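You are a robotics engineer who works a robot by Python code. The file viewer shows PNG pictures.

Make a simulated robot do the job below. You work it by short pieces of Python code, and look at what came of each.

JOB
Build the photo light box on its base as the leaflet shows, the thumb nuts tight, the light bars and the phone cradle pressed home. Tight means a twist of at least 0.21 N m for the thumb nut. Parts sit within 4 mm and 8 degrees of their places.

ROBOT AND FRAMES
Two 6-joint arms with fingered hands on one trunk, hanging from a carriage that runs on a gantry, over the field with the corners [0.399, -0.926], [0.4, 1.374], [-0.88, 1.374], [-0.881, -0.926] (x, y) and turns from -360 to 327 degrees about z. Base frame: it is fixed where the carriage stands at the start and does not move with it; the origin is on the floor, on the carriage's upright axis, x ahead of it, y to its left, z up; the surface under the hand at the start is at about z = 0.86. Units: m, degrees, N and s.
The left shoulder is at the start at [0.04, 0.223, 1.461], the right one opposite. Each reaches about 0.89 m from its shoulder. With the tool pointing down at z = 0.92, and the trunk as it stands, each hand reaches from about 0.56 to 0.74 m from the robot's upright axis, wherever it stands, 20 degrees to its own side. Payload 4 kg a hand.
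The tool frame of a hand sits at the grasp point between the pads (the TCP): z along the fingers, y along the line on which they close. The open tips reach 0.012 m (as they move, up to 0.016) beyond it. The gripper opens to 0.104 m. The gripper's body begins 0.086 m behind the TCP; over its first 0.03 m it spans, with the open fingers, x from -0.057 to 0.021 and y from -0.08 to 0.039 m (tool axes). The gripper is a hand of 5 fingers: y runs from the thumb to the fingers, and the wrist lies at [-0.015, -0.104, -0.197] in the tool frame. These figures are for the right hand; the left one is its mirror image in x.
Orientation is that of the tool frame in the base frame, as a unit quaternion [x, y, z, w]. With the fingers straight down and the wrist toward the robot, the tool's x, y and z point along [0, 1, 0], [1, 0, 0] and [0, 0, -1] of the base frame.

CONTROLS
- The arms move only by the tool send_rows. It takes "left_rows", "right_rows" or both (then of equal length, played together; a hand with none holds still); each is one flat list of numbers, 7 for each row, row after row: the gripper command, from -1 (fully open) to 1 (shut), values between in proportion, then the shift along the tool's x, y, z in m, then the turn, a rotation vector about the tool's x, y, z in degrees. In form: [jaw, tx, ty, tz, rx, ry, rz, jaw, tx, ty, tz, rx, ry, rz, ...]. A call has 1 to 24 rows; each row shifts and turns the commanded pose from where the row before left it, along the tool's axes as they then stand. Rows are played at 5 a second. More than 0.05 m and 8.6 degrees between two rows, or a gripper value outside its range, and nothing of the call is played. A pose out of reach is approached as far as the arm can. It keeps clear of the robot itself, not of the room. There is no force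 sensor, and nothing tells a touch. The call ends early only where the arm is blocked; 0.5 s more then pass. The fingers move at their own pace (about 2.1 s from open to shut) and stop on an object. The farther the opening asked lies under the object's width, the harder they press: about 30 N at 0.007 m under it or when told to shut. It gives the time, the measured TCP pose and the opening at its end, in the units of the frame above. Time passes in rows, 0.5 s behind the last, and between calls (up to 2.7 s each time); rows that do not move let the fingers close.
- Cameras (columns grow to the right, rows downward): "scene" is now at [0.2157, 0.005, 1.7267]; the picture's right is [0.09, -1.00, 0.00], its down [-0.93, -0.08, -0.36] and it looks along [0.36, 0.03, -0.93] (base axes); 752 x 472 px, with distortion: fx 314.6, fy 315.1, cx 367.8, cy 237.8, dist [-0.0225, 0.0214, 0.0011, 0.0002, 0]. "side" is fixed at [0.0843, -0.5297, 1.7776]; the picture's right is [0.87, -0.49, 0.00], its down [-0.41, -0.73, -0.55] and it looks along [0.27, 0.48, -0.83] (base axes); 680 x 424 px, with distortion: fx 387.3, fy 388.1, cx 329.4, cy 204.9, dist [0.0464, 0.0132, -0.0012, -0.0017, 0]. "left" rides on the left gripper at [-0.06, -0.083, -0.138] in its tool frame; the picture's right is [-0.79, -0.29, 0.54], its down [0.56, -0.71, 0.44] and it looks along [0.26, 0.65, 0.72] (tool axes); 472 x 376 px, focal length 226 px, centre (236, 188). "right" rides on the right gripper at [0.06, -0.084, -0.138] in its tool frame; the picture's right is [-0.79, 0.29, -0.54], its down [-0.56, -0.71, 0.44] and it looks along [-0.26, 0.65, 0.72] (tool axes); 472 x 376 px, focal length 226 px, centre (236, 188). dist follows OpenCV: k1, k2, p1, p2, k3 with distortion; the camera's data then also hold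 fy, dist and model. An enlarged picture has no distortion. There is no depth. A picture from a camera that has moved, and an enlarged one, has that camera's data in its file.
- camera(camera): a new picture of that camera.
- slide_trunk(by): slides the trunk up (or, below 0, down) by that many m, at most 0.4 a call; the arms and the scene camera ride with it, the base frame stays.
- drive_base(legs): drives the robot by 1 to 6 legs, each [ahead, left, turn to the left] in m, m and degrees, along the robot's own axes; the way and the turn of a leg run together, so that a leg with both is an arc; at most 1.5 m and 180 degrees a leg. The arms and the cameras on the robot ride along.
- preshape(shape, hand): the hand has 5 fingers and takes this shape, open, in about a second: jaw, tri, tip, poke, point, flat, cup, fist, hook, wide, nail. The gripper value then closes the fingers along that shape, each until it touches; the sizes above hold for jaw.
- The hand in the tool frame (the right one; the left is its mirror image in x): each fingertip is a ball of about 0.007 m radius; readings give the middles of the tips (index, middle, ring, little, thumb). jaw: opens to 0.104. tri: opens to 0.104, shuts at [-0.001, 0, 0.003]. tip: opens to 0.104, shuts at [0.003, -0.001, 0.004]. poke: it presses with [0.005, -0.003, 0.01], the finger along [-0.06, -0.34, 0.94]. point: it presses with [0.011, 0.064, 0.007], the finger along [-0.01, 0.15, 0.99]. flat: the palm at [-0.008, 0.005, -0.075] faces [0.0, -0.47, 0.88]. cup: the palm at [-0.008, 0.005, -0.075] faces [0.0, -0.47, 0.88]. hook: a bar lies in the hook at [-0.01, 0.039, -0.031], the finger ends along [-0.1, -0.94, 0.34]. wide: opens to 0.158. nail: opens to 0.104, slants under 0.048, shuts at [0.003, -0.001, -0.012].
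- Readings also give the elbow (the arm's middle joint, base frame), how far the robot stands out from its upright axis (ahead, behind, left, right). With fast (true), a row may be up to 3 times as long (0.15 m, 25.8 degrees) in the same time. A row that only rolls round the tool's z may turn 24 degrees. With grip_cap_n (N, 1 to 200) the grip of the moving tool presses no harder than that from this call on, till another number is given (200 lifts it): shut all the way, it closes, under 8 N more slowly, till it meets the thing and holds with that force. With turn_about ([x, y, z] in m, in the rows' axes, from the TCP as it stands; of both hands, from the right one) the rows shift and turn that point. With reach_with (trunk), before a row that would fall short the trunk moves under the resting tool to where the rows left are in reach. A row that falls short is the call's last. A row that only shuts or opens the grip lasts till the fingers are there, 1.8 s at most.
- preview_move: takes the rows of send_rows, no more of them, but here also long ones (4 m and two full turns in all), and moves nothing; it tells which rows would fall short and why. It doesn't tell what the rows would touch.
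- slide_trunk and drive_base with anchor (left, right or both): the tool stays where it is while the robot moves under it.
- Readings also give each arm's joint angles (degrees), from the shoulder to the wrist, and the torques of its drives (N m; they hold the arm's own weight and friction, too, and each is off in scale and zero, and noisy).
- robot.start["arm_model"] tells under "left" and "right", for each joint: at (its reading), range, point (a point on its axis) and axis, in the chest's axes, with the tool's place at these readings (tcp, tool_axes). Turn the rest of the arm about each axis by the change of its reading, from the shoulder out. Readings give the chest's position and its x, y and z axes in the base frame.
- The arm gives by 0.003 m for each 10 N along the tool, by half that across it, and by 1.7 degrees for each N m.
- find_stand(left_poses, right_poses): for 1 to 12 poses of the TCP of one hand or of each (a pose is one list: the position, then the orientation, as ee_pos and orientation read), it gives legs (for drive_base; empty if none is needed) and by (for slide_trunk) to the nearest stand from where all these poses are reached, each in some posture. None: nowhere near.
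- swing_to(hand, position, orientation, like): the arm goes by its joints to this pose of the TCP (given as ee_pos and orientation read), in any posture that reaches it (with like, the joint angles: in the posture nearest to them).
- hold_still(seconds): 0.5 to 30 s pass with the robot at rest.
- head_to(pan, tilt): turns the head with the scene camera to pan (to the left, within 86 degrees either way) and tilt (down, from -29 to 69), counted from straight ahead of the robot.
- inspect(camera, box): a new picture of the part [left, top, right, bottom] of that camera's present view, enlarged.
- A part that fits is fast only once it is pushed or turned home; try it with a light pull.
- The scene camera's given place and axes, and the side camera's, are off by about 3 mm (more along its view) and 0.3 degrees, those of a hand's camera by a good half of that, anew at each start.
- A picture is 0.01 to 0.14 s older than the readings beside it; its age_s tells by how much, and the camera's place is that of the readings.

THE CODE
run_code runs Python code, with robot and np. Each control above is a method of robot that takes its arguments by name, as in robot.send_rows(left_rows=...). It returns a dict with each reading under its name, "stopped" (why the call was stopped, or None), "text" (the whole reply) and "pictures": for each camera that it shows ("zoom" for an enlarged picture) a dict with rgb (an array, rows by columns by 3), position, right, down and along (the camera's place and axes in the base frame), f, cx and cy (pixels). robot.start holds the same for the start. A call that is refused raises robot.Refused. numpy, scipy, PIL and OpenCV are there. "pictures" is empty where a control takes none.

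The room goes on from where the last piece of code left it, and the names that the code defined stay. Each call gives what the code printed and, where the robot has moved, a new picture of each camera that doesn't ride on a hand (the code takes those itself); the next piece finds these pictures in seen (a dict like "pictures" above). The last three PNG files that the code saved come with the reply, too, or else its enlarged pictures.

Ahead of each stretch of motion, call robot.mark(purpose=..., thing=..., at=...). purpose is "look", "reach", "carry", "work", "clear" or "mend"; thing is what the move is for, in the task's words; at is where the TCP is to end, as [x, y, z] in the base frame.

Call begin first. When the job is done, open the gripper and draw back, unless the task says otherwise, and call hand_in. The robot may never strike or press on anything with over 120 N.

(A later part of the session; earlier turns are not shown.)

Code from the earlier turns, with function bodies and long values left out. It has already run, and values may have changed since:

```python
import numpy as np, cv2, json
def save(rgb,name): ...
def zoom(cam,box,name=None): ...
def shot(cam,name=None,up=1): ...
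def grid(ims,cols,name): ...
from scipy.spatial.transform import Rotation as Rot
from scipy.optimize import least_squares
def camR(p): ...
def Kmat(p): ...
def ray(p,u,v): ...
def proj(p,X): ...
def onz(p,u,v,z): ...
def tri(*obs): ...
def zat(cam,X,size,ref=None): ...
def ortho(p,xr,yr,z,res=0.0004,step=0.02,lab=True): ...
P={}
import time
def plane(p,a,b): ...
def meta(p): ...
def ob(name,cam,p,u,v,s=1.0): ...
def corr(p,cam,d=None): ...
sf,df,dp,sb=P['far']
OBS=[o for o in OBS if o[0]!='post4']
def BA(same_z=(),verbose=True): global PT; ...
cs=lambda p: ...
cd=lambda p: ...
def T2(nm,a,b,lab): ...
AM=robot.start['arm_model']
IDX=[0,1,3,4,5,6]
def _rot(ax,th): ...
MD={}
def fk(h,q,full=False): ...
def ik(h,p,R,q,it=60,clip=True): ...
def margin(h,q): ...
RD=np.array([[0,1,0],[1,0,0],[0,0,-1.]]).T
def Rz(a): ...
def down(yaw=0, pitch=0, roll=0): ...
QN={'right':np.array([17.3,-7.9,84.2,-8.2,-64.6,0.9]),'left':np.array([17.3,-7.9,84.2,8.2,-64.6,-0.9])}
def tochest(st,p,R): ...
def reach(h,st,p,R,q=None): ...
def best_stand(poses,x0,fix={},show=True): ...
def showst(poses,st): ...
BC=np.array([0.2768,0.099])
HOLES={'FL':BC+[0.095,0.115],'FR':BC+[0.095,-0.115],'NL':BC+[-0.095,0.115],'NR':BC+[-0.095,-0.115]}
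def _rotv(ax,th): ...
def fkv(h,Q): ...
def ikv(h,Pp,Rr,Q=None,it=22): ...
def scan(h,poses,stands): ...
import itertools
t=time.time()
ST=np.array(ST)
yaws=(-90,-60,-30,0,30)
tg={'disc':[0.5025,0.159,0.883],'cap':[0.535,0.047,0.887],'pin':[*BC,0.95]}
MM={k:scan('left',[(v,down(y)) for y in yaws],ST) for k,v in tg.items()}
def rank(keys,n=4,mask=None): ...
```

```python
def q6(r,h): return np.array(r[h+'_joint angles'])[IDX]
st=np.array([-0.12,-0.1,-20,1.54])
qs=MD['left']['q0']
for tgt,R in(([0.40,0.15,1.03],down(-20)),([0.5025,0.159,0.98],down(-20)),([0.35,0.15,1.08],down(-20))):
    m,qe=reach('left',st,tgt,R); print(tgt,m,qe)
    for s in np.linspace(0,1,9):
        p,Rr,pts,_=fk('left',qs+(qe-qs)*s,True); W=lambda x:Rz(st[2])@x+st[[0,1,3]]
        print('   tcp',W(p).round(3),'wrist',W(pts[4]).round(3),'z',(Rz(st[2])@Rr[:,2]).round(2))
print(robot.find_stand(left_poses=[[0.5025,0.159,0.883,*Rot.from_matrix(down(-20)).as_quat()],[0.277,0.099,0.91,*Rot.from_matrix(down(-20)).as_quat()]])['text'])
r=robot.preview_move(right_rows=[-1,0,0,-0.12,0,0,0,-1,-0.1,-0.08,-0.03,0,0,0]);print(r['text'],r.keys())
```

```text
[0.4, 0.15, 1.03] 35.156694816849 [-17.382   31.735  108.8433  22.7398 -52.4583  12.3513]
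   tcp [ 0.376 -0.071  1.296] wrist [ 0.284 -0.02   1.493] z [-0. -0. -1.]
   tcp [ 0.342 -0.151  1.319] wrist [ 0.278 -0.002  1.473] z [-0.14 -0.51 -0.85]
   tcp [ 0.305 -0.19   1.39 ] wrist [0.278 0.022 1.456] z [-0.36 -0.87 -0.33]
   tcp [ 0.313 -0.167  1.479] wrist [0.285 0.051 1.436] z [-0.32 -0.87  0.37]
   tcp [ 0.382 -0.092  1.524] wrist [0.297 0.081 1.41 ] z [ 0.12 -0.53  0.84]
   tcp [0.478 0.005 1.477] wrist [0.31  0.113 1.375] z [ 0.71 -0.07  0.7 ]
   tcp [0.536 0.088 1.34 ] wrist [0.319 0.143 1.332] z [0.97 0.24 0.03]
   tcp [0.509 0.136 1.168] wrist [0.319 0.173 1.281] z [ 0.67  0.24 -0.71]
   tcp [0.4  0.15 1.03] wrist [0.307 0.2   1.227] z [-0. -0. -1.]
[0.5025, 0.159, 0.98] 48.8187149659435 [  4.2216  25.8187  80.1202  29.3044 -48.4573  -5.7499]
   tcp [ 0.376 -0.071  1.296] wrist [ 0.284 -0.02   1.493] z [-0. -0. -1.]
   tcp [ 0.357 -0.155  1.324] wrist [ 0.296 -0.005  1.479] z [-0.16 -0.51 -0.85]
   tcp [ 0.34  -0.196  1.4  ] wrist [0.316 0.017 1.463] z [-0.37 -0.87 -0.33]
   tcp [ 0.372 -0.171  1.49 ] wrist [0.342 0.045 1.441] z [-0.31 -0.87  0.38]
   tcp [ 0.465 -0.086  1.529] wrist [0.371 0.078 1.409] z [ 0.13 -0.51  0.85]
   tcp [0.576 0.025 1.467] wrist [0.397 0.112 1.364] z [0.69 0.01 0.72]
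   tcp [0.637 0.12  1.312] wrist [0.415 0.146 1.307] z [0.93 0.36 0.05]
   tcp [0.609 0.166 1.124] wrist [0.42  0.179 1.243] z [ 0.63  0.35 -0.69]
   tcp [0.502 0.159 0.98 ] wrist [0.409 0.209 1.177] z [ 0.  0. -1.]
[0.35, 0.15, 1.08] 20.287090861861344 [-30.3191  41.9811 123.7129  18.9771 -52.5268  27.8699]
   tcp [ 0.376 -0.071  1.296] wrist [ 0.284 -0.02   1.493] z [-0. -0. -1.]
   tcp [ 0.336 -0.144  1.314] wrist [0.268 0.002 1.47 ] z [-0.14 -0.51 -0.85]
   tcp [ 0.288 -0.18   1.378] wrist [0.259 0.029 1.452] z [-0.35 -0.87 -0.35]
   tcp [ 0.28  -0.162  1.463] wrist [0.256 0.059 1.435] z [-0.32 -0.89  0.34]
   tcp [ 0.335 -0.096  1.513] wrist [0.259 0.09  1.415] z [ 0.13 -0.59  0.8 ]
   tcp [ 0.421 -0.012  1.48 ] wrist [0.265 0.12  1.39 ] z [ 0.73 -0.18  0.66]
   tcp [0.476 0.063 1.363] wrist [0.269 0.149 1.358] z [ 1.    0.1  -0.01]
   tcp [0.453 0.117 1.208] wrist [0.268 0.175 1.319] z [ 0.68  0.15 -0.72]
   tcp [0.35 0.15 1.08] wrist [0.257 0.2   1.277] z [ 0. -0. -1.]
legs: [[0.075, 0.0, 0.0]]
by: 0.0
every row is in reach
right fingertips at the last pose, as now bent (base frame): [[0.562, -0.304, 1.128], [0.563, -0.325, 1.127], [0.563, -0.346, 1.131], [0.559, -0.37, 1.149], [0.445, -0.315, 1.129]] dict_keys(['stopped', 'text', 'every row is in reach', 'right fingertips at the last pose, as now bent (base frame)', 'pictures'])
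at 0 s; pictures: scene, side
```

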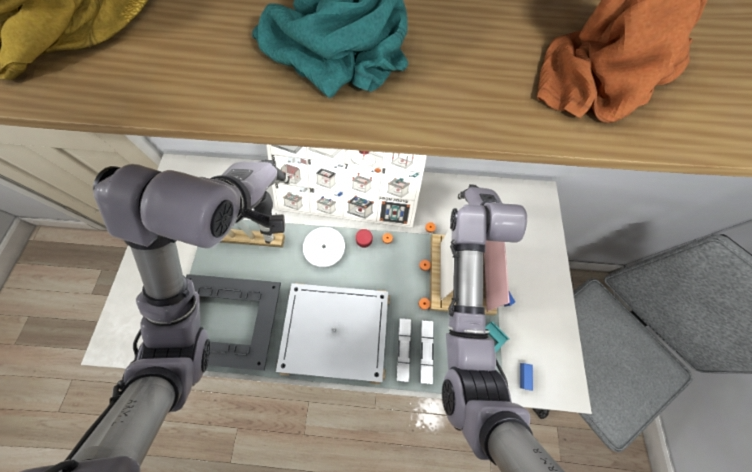

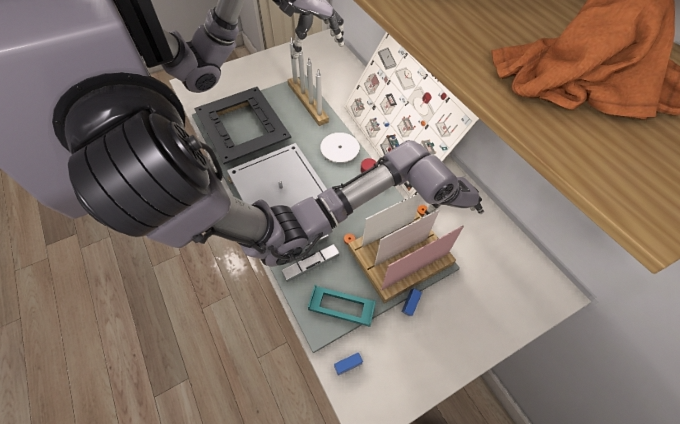

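```python
ST=np.array(list(itertools.product((-0.35,-0.3,-0.25,-0.2),(-0.15,-0.08,0.0,0.08),(-40,-30,-20,-10),(1.30,1.38,1.461))))
yaws=(-100,-70,-40,-10,20)
MM={k:scan('left',[(v,down(y)) for y in yaws],ST) for k,v in tg.items()}
rank(list(tg),8); rank(['disc','cap','pin'],6); rank(['p0','p1','p2','p3','FL','FR','NL','NR'],6)
rank(['disc','cap','pin'],6,ST[:,3]>1.4)
```

```text
['disc', 'cap', 'pin', 'p0', 'p1', 'p2', 'p3', 'FL', 'FR', 'NL', 'NR']
   [ -0.25   0.08 -40.     1.46] disc:39@-40 cap:14@-10 pin:39@-100 p0:46@20 p1:55@20 p2:42@20 p3:32@-40 FL:47@-100 FR:33@-40 NL:3@20 NR:14@-100
   [ -0.2   -0.08 -20.     1.46] disc:38@-10 cap:24@-10 pin:33@-70 p0:55@-10 p1:55@20 p2:49@20 p3:35@20 FL:44@-70 FR:27@-40 NL:2@20 NR:5@-100
   [ -0.2    0.08 -30.     1.46] disc:41@-40 cap:21@-10 pin:30@-70 p0:55@-40 p1:50@-10 p2:52@20 p3:50@20 FL:32@-100 FR:23@-70 NL:4@20 NR:1@-100
   [ -0.2    0.08 -40.     1.46] disc:44@-70 cap:40@-40 pin:30@-100 p0:48@-70 p1:46@-70 p2:43@-70 p3:19@-70 FL:18@20 FR:29@-70 NL:-1@20 NR:8@-100
   [ -0.2    0.   -30.     1.46] disc:44@-40 cap:33@-10 pin:35@-100 p0:48@-40 p1:55@20 p2:47@-40 p3:38@20 FL:44@-100 FR:27@-40 NL:-3@20 NR:6@-100
   [ -0.25   0.   -30.     1.46] disc:34@-10 cap:-4@-10 pin:36@-70 p0:52@-10 p1:54@20 p2:51@20 p3:44@20 FL:43@-70 FR:31@-40 NL:3@20 NR:10@-70
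   [ -0.25   0.08 -30.     1.38] disc:45@-40 cap:25@-10 pin:26@-70 p0:44@-40 p1:49@-10 p2:54@-10 p3:50@20 FL:33@-70 FR:18@-40 NL:-3@20 NR:-6@-70
   [ -0.25   0.   -20.     1.38] disc:35@-10 cap:11@-10 pin:28@-70 p0:42@-10 p1:45@-10 p2:48@-10 p3:44@20 FL:32@-40 FR:16@-40 NL:-2@20 NR:-8@-70
['disc', 'cap', 'pin']
   [ -0.3   -0.08 -30.     1.3 ] disc:52@-10 cap:38@-10 pin:39@-100
   [ -0.2   -0.08 -30.     1.46] disc:45@20 cap:38@-10 pin:37@-100
   [ -0.3   -0.15 -30.     1.3 ] disc:47@20 cap:39@-10 pin:36@-100
   [ -0.2   -0.15 -30.     1.46] disc:40@20 cap:38@20 pin:36@-100
   [ -0.25  -0.15 -30.     1.38] disc:50@20 cap:45@-10 pin:36@-100
   [ -0.25  -0.08 -30.     1.38] disc:50@20 cap:44@-10 pin:35@-100
['p0', 'p1', 'p2', 'p3', 'FL', 'FR', 'NL', 'NR']
   [ -0.3    0.08 -30.     1.46] p0:48@-10 p1:45@-10 p2:41@20 p3:33@20 FL:43@-40 FR:29@-70 NL:21@-100 NR:11@-70
   [ -0.3    0.08 -40.     1.46] p0:49@20 p1:55@20 p2:50@20 p3:43@20 FL:40@-70 FR:37@-40 NL:7@20 NR:17@-100
   [ -0.25   0.   -20.     1.46] p0:51@-10 p1:47@20 p2:41@20 p3:29@20 FL:40@-40 FR:24@-70 NL:20@-100 NR:6@-70
   [ -0.2   -0.08 -10.     1.46] p0:49@-10 p1:45@20 p2:35@20 p3:11@20 FL:39@-40 FR:17@-70 NL:23@-100 NR:5@-70
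   [ -0.3    0.08 -30.     1.38] p0:45@-10 p1:48@-10 p2:50@-10 p3:47@20 FL:35@-40 FR:23@-40 NL:5@20 NR:4@-70
   [ -0.25   0.08 -30.     1.46] p0:53@-10 p1:53@-10 p2:52@20 p3:53@20 FL:40@-70 FR:27@-70 NL:8@20 NR:4@-100
['disc', 'cap', 'pin']
   [ -0.2   -0.08 -30.     1.46] disc:45@20 cap:38@-10 pin:37@-100
   [ -0.2   -0.15 -30.     1.46] disc:40@20 cap:38@20 pin:36@-100
   [ -0.2    0.   -30.     1.46] disc:44@-40 cap:33@-10 pin:35@-100
   [ -0.25  -0.08 -40.     1.46] disc:40@20 cap:33@-10 pin:31@-100
   [ -0.2    0.08 -40.     1.46] disc:44@-70 cap:40@-40 pin:30@-100
   [ -0.2    0.   -40.     1.46] disc:49@20 cap:41@-40 pin:30@-100
at 0 s; pictures: none, as the robot has not moved
```

```python
from scipy.spatial.transform import Slerp, RotationSpline
from scipy.interpolate import CubicSpline, PchipInterpolator
STATE=dict(robot.start)
def upd(r):
    for k,v in r.items():
        if k not in('pictures',): STATE[k]=v
    if r.get('stopped'): print('STOPPED:',r['stopped'])
    return r
def pose(h): return np.array(STATE[h+'_ee_pos'],float),Rot.from_quat(STATE[h+'_orientation']).as_matrix()
def stand():
    c=STATE['chest position'];a=STATE['chest axes'][0]
    return np.array([c[0],c[1],np.degrees(np.arctan2(a[1],a[0])),c[2]])
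CMD={'right':[np.array([0.5841,-0.2147,0.981]),down(0)],'left':[np.array([0.4564,0.1968,1.2164]),down(0)]}
JAW={'left':-1.,'right':-1.}
def jaw_for(w,full=0.104): return float(np.clip(1-2*w/full,-1,1))
# scene boxes (lo,hi)
BOX={'shelf':([0.48,-1.2,1.35],[0.9,1.2,1.43]),'table':([0.13,-0.58,0.5],[0.75,0.66,0.8725]),'base':([0.167,-0.031,0.86],[0.387,0.229,0.8975]),
 'frame':([0.167,0.259,0.86],[0.387,0.519,0.906]),'postrack':([0.492,0.274,0.86],[0.529,0.51,0.899]),'rack':([0.351,-0.316,0.86],[0.561,-0.146,0.9]),
 'w1':([0.376,-0.173,0.9],[0.536,-0.169,1.035]),'w2':([0.376,-0.233,0.9],[0.536,-0.229,1.035]),'pink':([0.356,-0.293,0.9],[0.556,-0.289,1.035]),'wall':([0.76,-1.5,0],[1.5,1.5,2.5])}
for i,y in enumerate((0.304,0.362,0.42,0.478)): BOX['p%d'%i]=([0.503,y-0.008,0.9],[0.519,y+0.008,1.068])
for k in range(6): BOX['leaf%d'%k]=([0.59+0.026*k,-0.095,0.86],[0.76,0.31,0.864+0.045*(k+1)])
def spheres(h,st,q,tips=None):
    p,R,pts,axs=fk(h,q,True);Rc=Rz(st[2]);o=st[[0,1,3]];S=[];m=1 if h=='right' else -1
    def cap(a,b,r,lab,n=5):
        for s in np.linspace(0,1,n):S.append((Rc@(a+(b-a)*s)+o,r,lab))
    T=lambda x,y,z:p+R@np.array([m*x,y,z])
    cap(pts[1],pts[2],0.055,'upper');cap(pts[2],pts[4],0.045,'fore',8);cap(pts[2]-0.02*axs[2],pts[2]+0.02*axs[2],0.06,'elbow',2)
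    cap(pts[4],pts[4]+m*0.08*axs[4],0.045,'wmotor',3);cap(pts[4],T(-0.015,-0.03,-0.11),0.047,'hand',4)
    cap(T(0.06,-0.09,-0.146),T(0.06,-0.09,-0.146),0.026,'cam',1)
    cap(T(0.005,0.015,-0.085),T(-0.045,0.015,-0.085),0.022,'knuck',3)
    tips=np.array(STATE[h+'_fingertips']) if tips is None else tips
    for i,t in enumerate(tips):
        b=T(*([0.011,0.03,-0.07],[-0.01,0.03,-0.07],[-0.031,0.03,-0.07],[-0.05,0.025,-0.08],[0.0,-0.055,-0.08])[i])
        cap(p+R@t,b,0.008,'f%d'%i,6)
    return S
def clear(h,st,q,skip=(),tips=None,nofing=False):
    S=[s for s in spheres(h,st,q,tips) if not(nofing and s[2][0]=='f' and s[2][1].isdigit())];C=np.array([s[0] for s in S]);r=np.array([s[1] for s in S]);best=(9,'','')
    for k,(lo,hi) in BOX.items():
        if k in skip:continue
        d=np.linalg.norm(np.maximum(np.maximum(np.array(lo)-C,C-np.array(hi)),0),axis=1)-r;i=d.argmin()
        if d[i]<best[0]:best=(round(float(d[i]),3),k,S[i][2])
    return best
def plan(h,wps,vmax=0.036,wmax=7.0,n=None,start=None,ease=True):
    """smooth path from the commanded pose through waypoints (p,R[,jaw]); returns list of (p,R,jaw)"""
    p0,R0=start[:2] if start else CMD[h]
    Ps=[np.array(p0,float)];Rs=[R0];Js=[start[2] if start else JAW[h]]
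    for w in wps:
        Ps.append(np.array(w[0],float));Rs.append(Rs[-1] if len(w)<2 or w[1] is None else w[1]);Js.append(w[2] if len(w)>2 else Js[-1])
    Ps=np.array(Ps);RR=Rot.from_matrix(np.array(Rs))
    dl=np.linalg.norm(np.diff(Ps,axis=0),axis=1);da=np.degrees((RR[:-1].inv()*RR[1:]).magnitude())
    seg=np.maximum(np.maximum(dl/vmax,da/wmax),1e-3)
    if len(seg)>1: seg=np.maximum(seg,np.minimum(dl/0.012,2.0))
    u=np.r_[0,np.cumsum(seg)];tot=u[-1]
    N=n or max(1,int(np.ceil(tot*1.15+(1.5 if ease else 0))))
    while True:
        t=np.arange(1,N+1)/N
        if ease:
            a=min(0.5,2.0/N);s=np.where(t<a,t*t/(2*a),np.where(t>1-a,1-a-(1-t)**2/(2*a),t-a/2))/(1-a)
        else:s=t
        s=np.clip(s*tot,0,tot)
        Pq=PchipInterpolator(u,Ps)(s);Rq=Slerp(u,RR)(s);Jq=np.interp(s,u,Js)
        allR=Rot.concatenate([RR[0],Rq])
        ok=np.linalg.norm(np.diff(np.vstack([Ps[0],Pq]),axis=0),axis=1).max()<0.049 and np.degrees((allR[:-1].inv()*allR[1:]).magnitude()).max()<8.5
        if ok or n: break
        N+=1
    return [(Pq[i],Rq[i].as_matrix(),float(Jq[i])) for i in range(N)]
def rows_of(h,path):
    p,R=CMD[h];out=[]
    for p2,R2,j in path:
        out+=[float(np.clip(j,-1,1)),*(R.T@(p2-p)).tolist(),*np.degrees(Rot.from_matrix(R.T@R2).as_rotvec()).tolist()];p,R=p2,R2
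    return out
def check(h,path,st=None,q=None,skip=(),tips=None,nofing=False,show=True):
    st=stand() if st is None else np.array(st,float);q=q6(STATE,h) if q is None else q;mm=(999,0);cc=(9,);dq=0
    for i,w in enumerate(path):
        m,q2=reach(h,st,w[0],w[1],q);dq=max(dq,np.abs(q2-q).max());q=q2
        if m<mm[0]:mm=(round(m,1),i,q.round(0))
        c=clear(h,st,q,skip,tips,nofing)
        if c[0]<cc[0]:cc=(*c,i)
    if show: print(h,len(path),'rows; joint margin',mm,'clear',cc,'max step',round(dq,1),'end',q.round(0))
    return q
def err(h):
    p,R=pose(h);return (p-CMD[h][0])*1000,np.degrees(Rot.from_matrix(R@CMD[h][1].T).as_rotvec())
def status(h):
    e,a=err(h);print(h,'tcp',pose(h)[0],'err mm',e.round(1),'deg',a.round(2),'open',STATE[h+'_opening'],'q',q6(STATE,h),'t',STATE['clock'])
def run(paths,**kw):
    N=max(len(v) for v in paths.values())
    paths={h:v+[v[-1]]*(N-len(v)) for h,v in paths.items()}
    for i in range(0,N,24):
        r=upd(robot.send_rows(**{h+'_rows':rows_of(h,v[i:i+24]) for h,v in paths.items()},**kw))
        for h,v in paths.items():
            w=v[i:i+24][-1];CMD[h]=[np.array(w[0]),w[1]];JAW[h]=w[2]
        if r.get('stopped'): print(r['text'][:600]);break
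    for h in paths:status(h)
    return r
def go(h,wps,vmax=0.036,wmax=7.0,n=None,**kw): return run({h:plan(h,wps,vmax,wmax,n)},**kw)
def mark(purpose,thing,at): robot.mark(purpose=purpose,thing=thing,at=[round(float(x),4) for x in at])
stA=np.array([-0.22,-0.08,-25,1.461])
for tgt,R in(([0.36,0.13,1.02],down(-25)),([0.42,0.14,1.0],down(-25)),([0.30,0.12,1.03],down(-25))):
    m,qe=reach('left',stA,tgt,R); print(tgt,m,qe,[clear('left',stA,qs+(qe-qs)*s) for s in np.linspace(0.3,1,8)])
pr=plan('right',[([0.584,-0.2147,1.07],),([0.50,-0.33,1.13],)])
check('right',pr)
```

```text
[0.36, 0.13, 1.02] 31.111612396034786 [-12.725   41.7608 112.8884  30.1689 -58.9832  17.5746] [(0.214, 'shelf', 'knuck'), (0.202, 'shelf', 'knuck'), (0.16, 'shelf', 'f0'), (0.086, 'shelf', 'f0'), (0.018, 'shelf', 'f0'), (0.019, 'shelf', 'f3'), (0.122, 'shelf', 'knuck'), (0.113, 'base', 'f0')]
[0.42, 0.14, 1.0] 45.95465762492137 [ -0.607   37.0874  98.0453  33.9021 -58.9532   5.6348] [(0.19, 'shelf', 'knuck'), (0.165, 'shelf', 'knuck'), (0.113, 'shelf', 'f0'), (0.025, 'shelf', 'f0'), (-0.008, 'shelf', 'f0'), (0.024, 'shelf', 'knuck'), (0.1, 'shelf', 'wmotor'), (0.093, 'base', 'f4')]
[0.3, 0.12, 1.03] 19.842789858742933 [-24.2907  44.6957 124.1572  23.5651 -57.7219  27.8255] [(0.225, 'base', 'elbow'), (0.231, 'frame', 'elbow'), (0.194, 'shelf', 'cam'), (0.14, 'shelf', 'f0'), (0.08, 'shelf', 'f4'), (0.056, 'shelf', 'f3'), (0.147, 'shelf', 'knuck'), (0.121, 'base', 'f1')]
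right 10 rows; joint margin (13.6, 3, array([ 21.,  -9.,  96.,  -9., -80.,  -1.])) clear (0.003, 'shelf', 'hand', 6) max step 7.5 end [ 12.  16. 120.  15. -94.   8.]
at 0 s; pictures: none, as the robot has not moved
```

```python
def drive_to(x,y,hd,**kw):
    s=stand();th=np.radians(hd-s[2]);d=Rz(s[2]).T@np.array([x-s[0],y-s[1],0])
    V=np.eye(2) if abs(th)<1e-6 else np.array([[np.sin(th)/th,-(1-np.cos(th))/th],[(1-np.cos(th))/th,np.sin(th)/th]])
    a=np.linalg.solve(V,d[:2])
    r=upd(robot.drive_base(legs=[[float(a[0]),float(a[1]),float(np.degrees(th))]],**kw))
    s2=stand();Rr=Rz(s2[2]-s[2])
    for h in CMD:
        if kw.get('anchor') in(h,'both'):continue
        CMD[h]=[Rr@(CMD[h][0]-s[[0,1,3]])+s2[[0,1,3]],Rr@CMD[h][1]]
    print('stand',s2,STATE['robot x, y, heading']);[status(h) for h in CMD];return r
pr=plan('right',[([0.584,-0.2147,1.05],),([0.55,-0.235,1.085],)])
check('right',pr)
mark('clear','right hand out from between the panels',pr[-1][0])
r=run({'right':pr}); print(r['text'])
mark('reach','turntable disc',[0.5025,0.159,0.883])
r=drive_to(-0.225,-0.08,-25); print(r['text'])
```

```text
right 7 rows; joint margin (13.9, 3, array([ 20.,  -9.,  95.,  -9., -78.,  -1.])) clear (0.006, 'w2', 'f4', 0) max step 4.7 end [ 17.  -7. 105.  -7. -85.  -2.]
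right tcp [ 0.5503 -0.2352  1.0841] err mm [ 0.3 -0.2 -0.9] deg [-0.08 -0.08  0.16] open 0.1038 q [ 17.1  -6.8 105.3  -6.4 -85.1  -1.8] t 1.8
clock: 1.8
left_ee_pos: [0.4564, 0.1971, 1.2163]
left_orientation: [0.708, 0.706, -0.001, 0.002]
left_opening: 0.1039
left_shape: jaw
left_fingertips: [[-0.0111, 0.0583, 0.0033], [0.0108, 0.0597, 0.0038], [0.0309, 0.0583, 0.0001], [0.0549, 0.0544, -0.0181], [0.0006, -0.0593, 0.0014]]
left_joint angles: [22.1, 17.8, 0.0, 130.6, -160.8, 113.8, -167.3]
left_joint torques: [10.81, 3.03, 0.55, 4.23, 0.43, -0.91, 0.16]
left_elbow: [0.1892, 0.3282, 1.1689]
right_ee_pos: [0.5503, -0.2352, 1.0841]
right_orientation: [0.706, 0.708, 0.0, 0.001]
right_opening: 0.1038
right_shape: jaw
right_fingertips: [[0.0107, 0.0585, 0.0033], [-0.0095, 0.0589, 0.0045], [-0.0312, 0.0597, -0.0002], [-0.0554, 0.0553, -0.0181], [-0.0003, -0.0588, 0.0022]]
right_joint angles: [17.1, -6.8, 0.0, 105.3, -6.4, -85.1, -1.8]
right_joint torques: [12.64, 0.15, 0.08, 7.21, -0.51, 0.61, 0.0]
right_elbow: [0.1711, -0.1798, 1.1453]
right joints allow a turn about the tool's z of: [10.0, -90.0]
trunk travel left (down, up): [-0.714, 0.086]
robot x, y, heading: [0.0006, 0.0013, 0.1]
stands out: [0.626, 0.094, 0.393, 0.298]
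chest position: [0.0003, -0.0001, 1.461]
chest axes: [[1.0, 0.0, 0.0], [0.0, 1.0, 0.0], [0.0, 0.0, 1.0]]
head pan, tilt: [5.2, 68.8]
stand [ -0.2276  -0.0831 -24.5815   1.4626] [-0.2276, -0.0836, -24.4]
right tcp [ 0.1752 -0.5263  1.0842] err mm [ 0.6 -0.9 -2.4] deg [ 0.    0.   -0.01] open 0.1038 q [ 17.2  -6.8 105.1  -6.4 -85.2  -1.8] t 3.9
left tcp [ 0.27   -0.0937  1.2166] err mm [ 0.9  0.1 -1.4] deg [-0.06  0.1  -0.07] open 0.1039 q [  22.1   17.8  130.6 -160.8  113.8 -167.3] t 3.9
clock: 3.9
left_ee_pos: [0.27, -0.0937, 1.2166]
left_orientation: [0.842, 0.54, -0.001, 0.0]
left_opening: 0.1039
left_shape: jaw
left_fingertips: [[-0.0111, 0.0583, 0.0033], [0.0108, 0.0597, 0.0038], [0.0309, 0.0583, 0.0001], [0.0549, 0.0544, -0.0181], [0.0006, -0.0593, 0.0014]]
left_joint angles: [22.1, 17.8, 0.0, 130.6, -160.8, 113.8, -167.3]
left_joint torques: [10.99, 3.74, 0.65, 4.21, 0.51, -0.87, 0.16]
left_elbow: [0.0829, 0.1365, 1.1678]
right_ee_pos: [0.1752, -0.5263, 1.0842]
right_orientation: [0.841, 0.54, 0.0, 0.0]
right_opening: 0.1038
right_shape: jaw
right_fingertips: [[0.0107, 0.0585, 0.0033], [-0.0095, 0.0589, 0.0045], [-0.0312, 0.0597, -0.0002], [-0.0554, 0.0553, -0.0181], [-0.0003, -0.0588, 0.0022]]
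right_joint angles: [17.2, -6.8, 0.0, 105.1, -6.4, -85.2, -1.8]
right_joint torques: [12.88, -1.3, -0.07, 6.92, -0.67, 0.63, 0.04]
right_elbow: [-0.148, -0.318, 1.1422]
trunk travel left (down, up): [-0.714, 0.086]
robot x, y, heading: [-0.2276, -0.0836, -24.4]
stands out: [0.626, 0.094, 0.392, 0.298]
chest position: [-0.2276, -0.0831, 1.4626]
chest axes: [[0.9094, -0.416, -0.0001], [0.416, 0.9094, -0.0001], [0.0001, 0.0, 1.0]]
head pan, tilt: [5.2, 68.8]
at 4 s; pictures: scene, side
```

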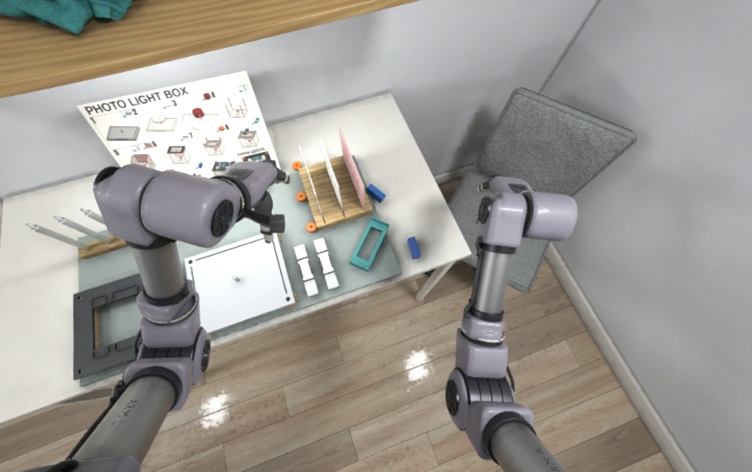

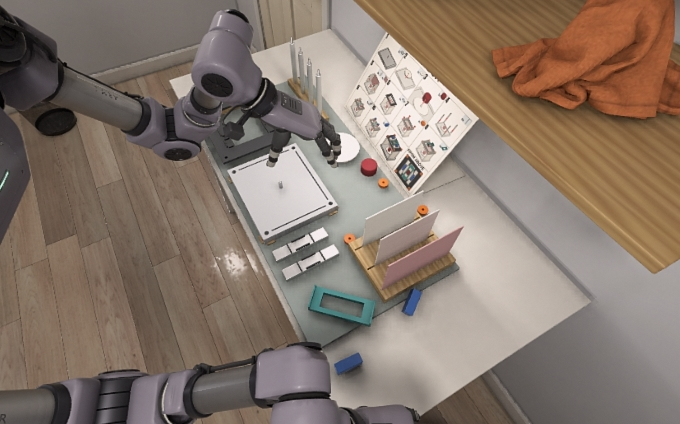

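```python
for h in CMD: CMD[h][0][2]-=0.0016
def gray(p): return cv2.cvtColor(np.ascontiguousarray(p['rgb']),cv2.COLOR_RGB2GRAY).astype(np.float32)
def samp(img,p,X):
    uv=(proj(p,X.reshape(-1,3))-0.5).astype(np.float32)
    return cv2.remap(img,uv[:,0].reshape(X.shape[:2]),uv[:,1].reshape(X.shape[:2]),cv2.INTER_LINEAR,borderMode=cv2.BORDER_REPLICATE)
def fit_circle(p,c,r,pol=1,win=0.003,ang=(0,360),img=None,free_r=True,Rp=np.eye(3)):
    """circle in the plane through c (normal Rp z); pol=1: darker inside; 0: any"""
    img=cv2.GaussianBlur(gray(p) if img is None else img,(0,0),0.8);c=np.array(c,float)
    th=np.radians(np.linspace(*ang,72,endpoint=False));D=np.stack([np.cos(th),np.sin(th),0*th],1)@Rp.T
    for w in(win,win*0.6,min(win*0.4,0.001)):
        rr=np.linspace(max(r-w,0.0003),r+w,61)
        v=samp(img,p,c+D[:,None]*rr[None,:,None]);g=cv2.GaussianBlur(np.gradient(v,axis=1),(7,1),1.5,sigmaY=0.01)
        g=g*pol if pol else np.abs(g);k=g.argmax(1);E=c+D*rr[k][:,None];wt=np.clip(g.max(1)/np.percentile(g.max(1),70),0,1)
        s=least_squares(lambda x:wt*(np.linalg.norm(E-c-Rp@[x[0],x[1],0],axis=1)-r-(x[2] if free_r else 0))/0.00015,np.zeros(3),x_scale=0.001,loss='cauchy')
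        c=c+Rp@[s.x[0],s.x[1],0];r=r+(s.x[2] if free_r else 0)
    return c,r,float(np.mean(np.abs(s.fun)<1.5))
def look(cam,X,mult=6,ref=None):
    ref=ref or shot(cam);W=ref['rgb'].shape[1]
    return corr(zat(cam,X,int(round(W/mult))+1,corr(ref,cam)),cam)
def raw(cam,X,mult=6,ref=None):
    ref=ref or shot(cam);W=ref['rgb'].shape[1]
    return zat(cam,X,int(round(W/mult))+1,corr(ref,cam))
def dot(im,p,X,col=(255,0,0),r=3):
    for u,v in proj(p,X): 
        if abs(u)<1e4 and abs(v)<1e4: cv2.drawMarker(im,(int(round(u-.5)),int(round(v-.5))),col,cv2.MARKER_CROSS,2*r+1,1)
    return im
def circ(c,r,Rp=np.eye(3),n=48):
    th=np.linspace(0,2*np.pi,n+1);return np.array(c)+r*np.stack([np.cos(th),np.sin(th),0*th],1)@Rp.T
def poly(im,p,X,col=(255,0,0)):
    cv2.polylines(im,[((proj(p,X)-.5)*16).round().astype(np.int32)],False,col,1,cv2.LINE_AA,4);return im
def crop(im,p,X,s=100):
    u,v=proj(p,X)[0].round().astype(int);im=cv2.copyMakeBorder(im,s,s,s,s,0);u=np.clip(u,0,im.shape[1]-2*s);v=np.clip(v,0,im.shape[0]-2*s);return im[v:v+2*s,u:u+2*s]
PT['hFR']=np.array([0.3718,-0.0159,0.8975]);PT['hNR']=np.array([0.1818,-0.0159,0.8975])
RAD={'hFL':0.006,'hFR':0.006,'hNL':0.006,'hNR':0.006,'dischole':0.0056,'frhFR':0.0045}
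def grab(cam,names,add=True,win=0.003,mult=6,ims=None,minq=0.7):
    ref=shot(cam);H,W=ref['rgb'].shape[:2];ims=[] if ims is None else ims
    for n in names:
        u,v=proj(corr(ref,cam),PT[n])[0]
        if not(8<u<W-8 and 8<v<H-8): print(cam,n,'out of view');continue
        p0=raw(cam,PT[n],mult,ref);p=corr(p0,cam);c,r,ql=fit_circle(p,PT[n],RAD[n],1,win)
        good=ql>minq and abs(r-RAD[n])<0.0005
        print(cam,n,'d',((c-PT[n])*1000).round(2)[:2],'r %.2f q %.2f'%(r*1000,ql),'' if good else 'BAD')
        if good and add: ob(n,cam,p0,*proj(p,c)[0],0.5)
        ims.append(crop(poly(p['rgb'].copy(),p,circ(c,r)),p,c))
    return ims
ims=grab('side',['hFL','hFR','hNL','hNR'])+grab('scene',['hFL','hFR','hNR'])+grab('left',['hFL','hFR','hNL','hNR','dischole'])
grid(ims,6,'a.png')
S1=shot('scene');D1=shot('side')
for nm,X in dict(posts=[0.511,0.39,0.98],rack=[0.45,-0.23,0.95],small=[0.26,-0.35,0.88],bars=[0.25,-0.11,0.88]).items():
    P[nm+'1']=(zat('scene',X,125,S1),zat('side',X,135,D1))
grid([P['posts1'][0]['rgb'],P['posts1'][1]['rgb'],P['rack1'][0]['rgb'],P['rack1'][1]['rgb']],2,'b.png')
grid([P['small1'][0]['rgb'],P['small1'][1]['rgb'],P['bars1'][0]['rgb'],P['bars1'][1]['rgb']],2,'c.png')
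```

```text
side hFL d [0.09 0.27] r 6.09 q 0.93 
side hFR d [-0.04  0.31] r 6.09 q 0.97 
side hNL d [0.17 0.01] r 6.07 q 0.94 
side hNR d [0.15 0.31] r 6.10 q 0.99 
scene hFL d [-0.21  0.01] r 6.05 q 0.89 
scene hFR d [0.08 1.61] r 7.77 q 0.79 BAD
scene hNR d [-0.07  0.03] r 6.05 q 1.00 
left hFL out of view
left hFR d [0.92 0.09] r 6.02 q 1.00 
left hNL out of view
left hNR out of view
left dischole d [ 0.56 -0.31] r 5.53 q 0.97
at 4 s; pictures: a.png, b.png, c.png
```

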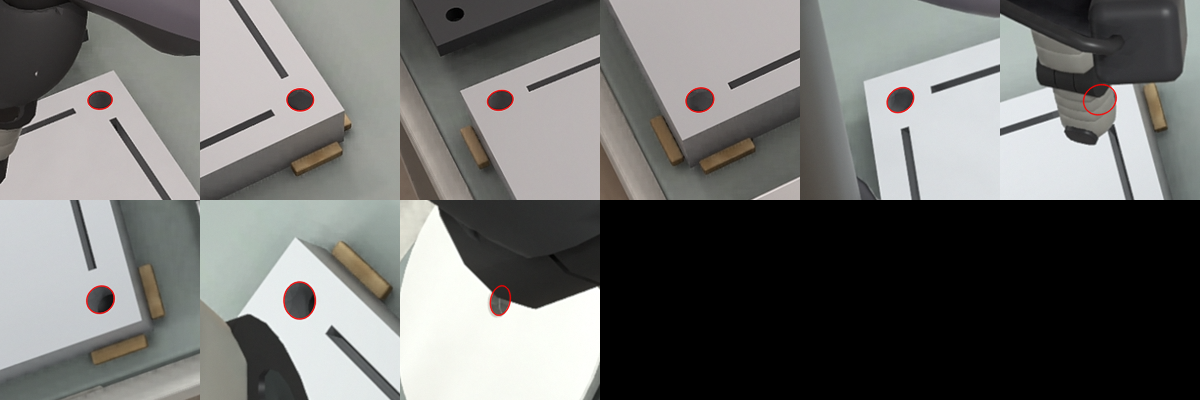

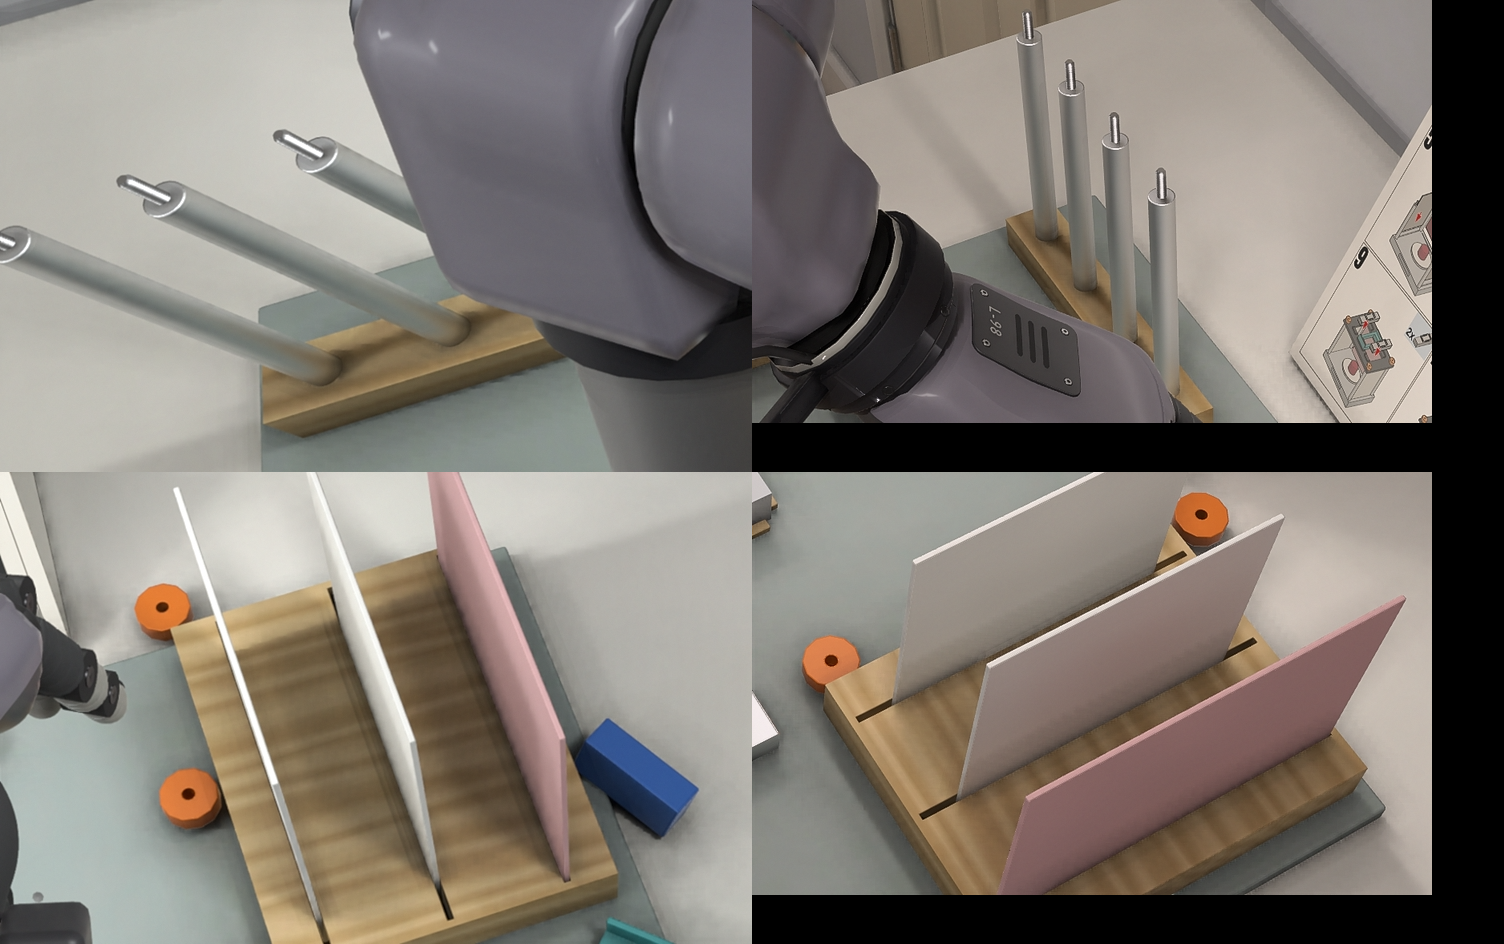

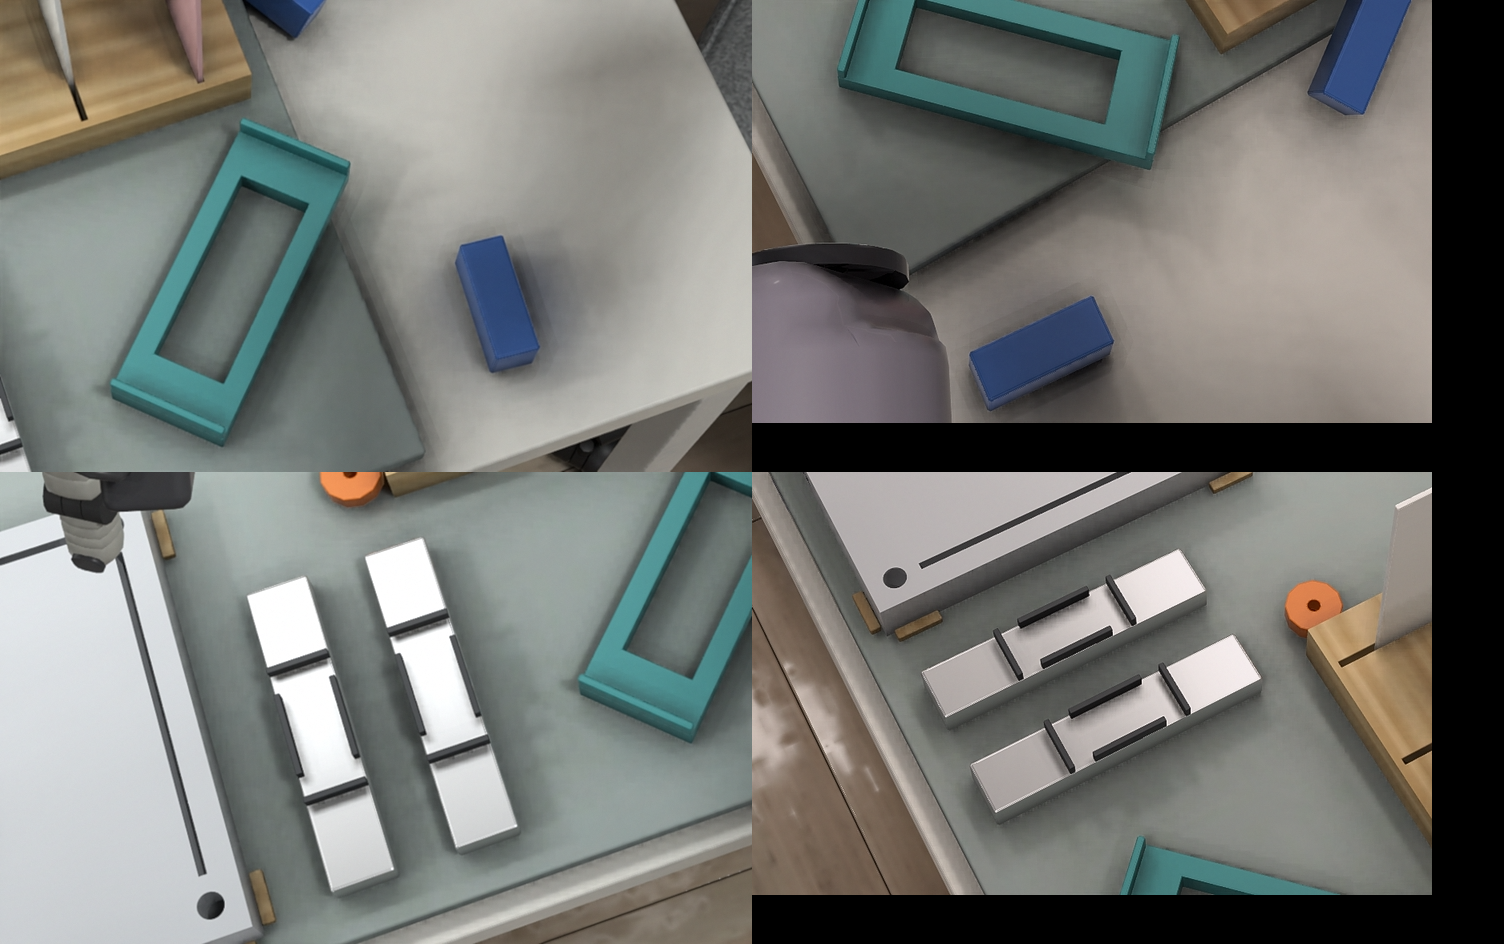

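```python
OBS=[o for o in OBS if not(o[0]=='dischole' and o[5]==0.5)]
ob('hFR','scene',sb,1361-752,544.5-472);ob('hNR','scene',sb,1334-752,930.5-472)
tgt=np.array([0.32,0.125,1.03]);R=down(-25)
m,qe=reach('left',stand(),tgt,R);print(m,qe,[clear('left',stand(),qs+(qe-qs)*s) for s in np.linspace(0.5,1,8)])
def q7(q): return [float(x) for x in(q[0],q[1],0,q[2],q[3],q[4],q[5])]
mark('reach','turntable disc',tgt)
try:
    r=upd(robot.swing_to(hand='left',position=tgt.tolist(),orientation=Rot.from_matrix(R).as_quat().tolist(),like=q7(qe)))
    CMD['left']=[tgt,R];status('left');print(r['text'])
except robot.Refused as e: print('refused',e)
```

```text
24.63473651321131 [-18.7875  44.074  119.3653  27.5874 -58.3946  23.0873] [(0.188, 'shelf', 'cam'), (0.144, 'shelf', 'f0'), (0.094, 'shelf', 'f0'), (0.053, 'shelf', 'f0'), (0.035, 'shelf', 'f2'), (0.092, 'shelf', 'f3'), (0.163, 'shelf', 'knuck'), (0.121, 'base', 'f1')]
left tcp [0.3191 0.1249 1.0297] err mm [-0.9 -0.1 -0.3] deg [-0.1  -0.06  0.25] open 0.104 q [-19.   44.3 119.6  27.5 -58.3  23.6] t 9.1
clock: 9.1
left_ee_pos: [0.3191, 0.1249, 1.0297]
left_orientation: [0.842, 0.539, 0.0, 0.001]
left_opening: 0.104
left_shape: jaw
left_fingertips: [[-0.0111, 0.0583, 0.0033], [0.0108, 0.0597, 0.0038], [0.0309, 0.0583, 0.0001], [0.0549, 0.0544, -0.0181], [0.0006, -0.0593, 0.0014]]
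left_joint angles: [-19.0, 44.3, 0.0, 119.6, 27.5, -58.3, 23.6]
left_joint torques: [4.97, 10.28, 1.38, 6.12, -0.95, 0.44, 0.11]
left_elbow: [-0.0435, 0.3462, 1.2182]
right_ee_pos: [0.1747, -0.5265, 1.0843]
right_orientation: [0.841, 0.54, 0.0, 0.0]
right_opening: 0.1038
right_shape: jaw
right_fingertips: [[0.0107, 0.0585, 0.0033], [-0.0095, 0.0589, 0.0045], [-0.0312, 0.0597, -0.0002], [-0.0554, 0.0553, -0.0181], [-0.0003, -0.0588, 0.0022]]
right_joint angles: [17.2, -6.8, 0.0, 105.1, -6.4, -85.2, -1.8]
right_joint torques: [12.29, -1.31, -0.73, 7.2, -0.64, 0.8, -0.02]
right_elbow: [-0.148, -0.318, 1.1422]
trunk travel left (down, up): [-0.714, 0.086]
robot x, y, heading: [-0.2281, -0.0838, -24.4]
stands out: [0.626, 0.094, 0.542, 0.298]
chest position: [-0.228, -0.0832, 1.4627]
chest axes: [[0.9092, -0.4163, 0.0], [0.4163, 0.9092, 0.0], [0.0, 0.0, 1.0]]
head pan, tilt: [5.2, 68.8]
at 9 s; pictures: scene, side
```

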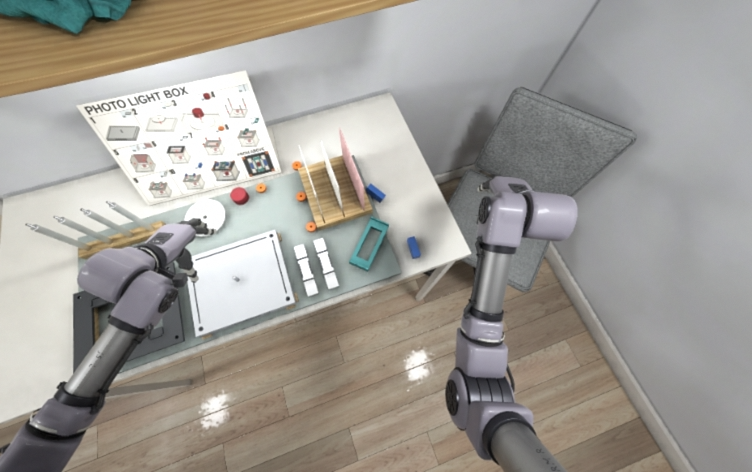

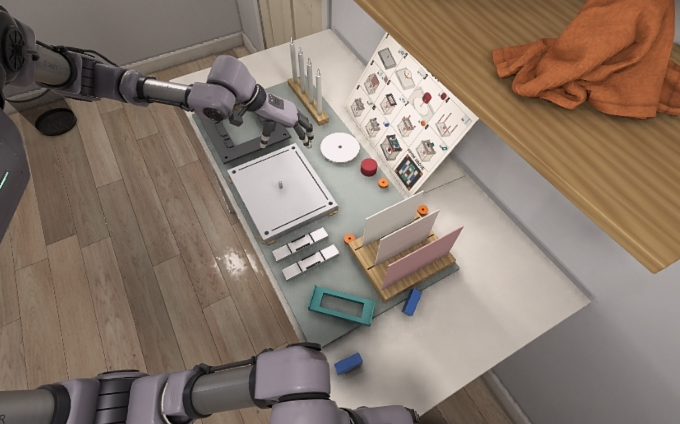

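```python
ims=grab('left',['hFL','hFR','hNL','hNR','dischole'],mult=4)+grab('scene',['hFR','hNL','dischole'])
grid(ims,6,'a.png')
L1=shot('left')
z1=zat('left',[0.5025,0.159,0.88],120,L1); z2=zat('left',PT['pin'],80,L1); z3=zat('left',[0.535,0.047,0.89],80,L1)
grid([L1['rgb'],z1['rgb'],z2['rgb'],z3['rgb']],2,'b.png')
S2=shot('scene');D2=shot('side')
P['posts2']=(zat('scene',[0.511,0.39,0.98],140,S2),zat('side',[0.511,0.39,0.98],145,D2))
P['disc2']=(zat('scene',[0.51,0.1,0.88],125,S2),zat('side',[0.51,0.1,0.88],113,D2))
grid([x['rgb'] for x in P['posts2']+P['disc2']],2,'c.png')
```

```text
left hFL d [ 1.14 -1.47] r 5.55 q 0.57 BAD
left hFR d [ 1.09 -0.82] r 6.03 q 1.00 
left hNL out of view
left hNR out of view
left dischole d [ 1.89 -0.23] r 5.64 q 0.86 
scene hFR d [ 0.18 -0.03] r 5.98 q 0.93 
scene hNL d [0.28 0.02] r 6.07 q 0.99 
scene dischole d [-0.3  -0.22] r 5.50 q 0.96
at 9 s; pictures: a.png, b.png, c.png
```

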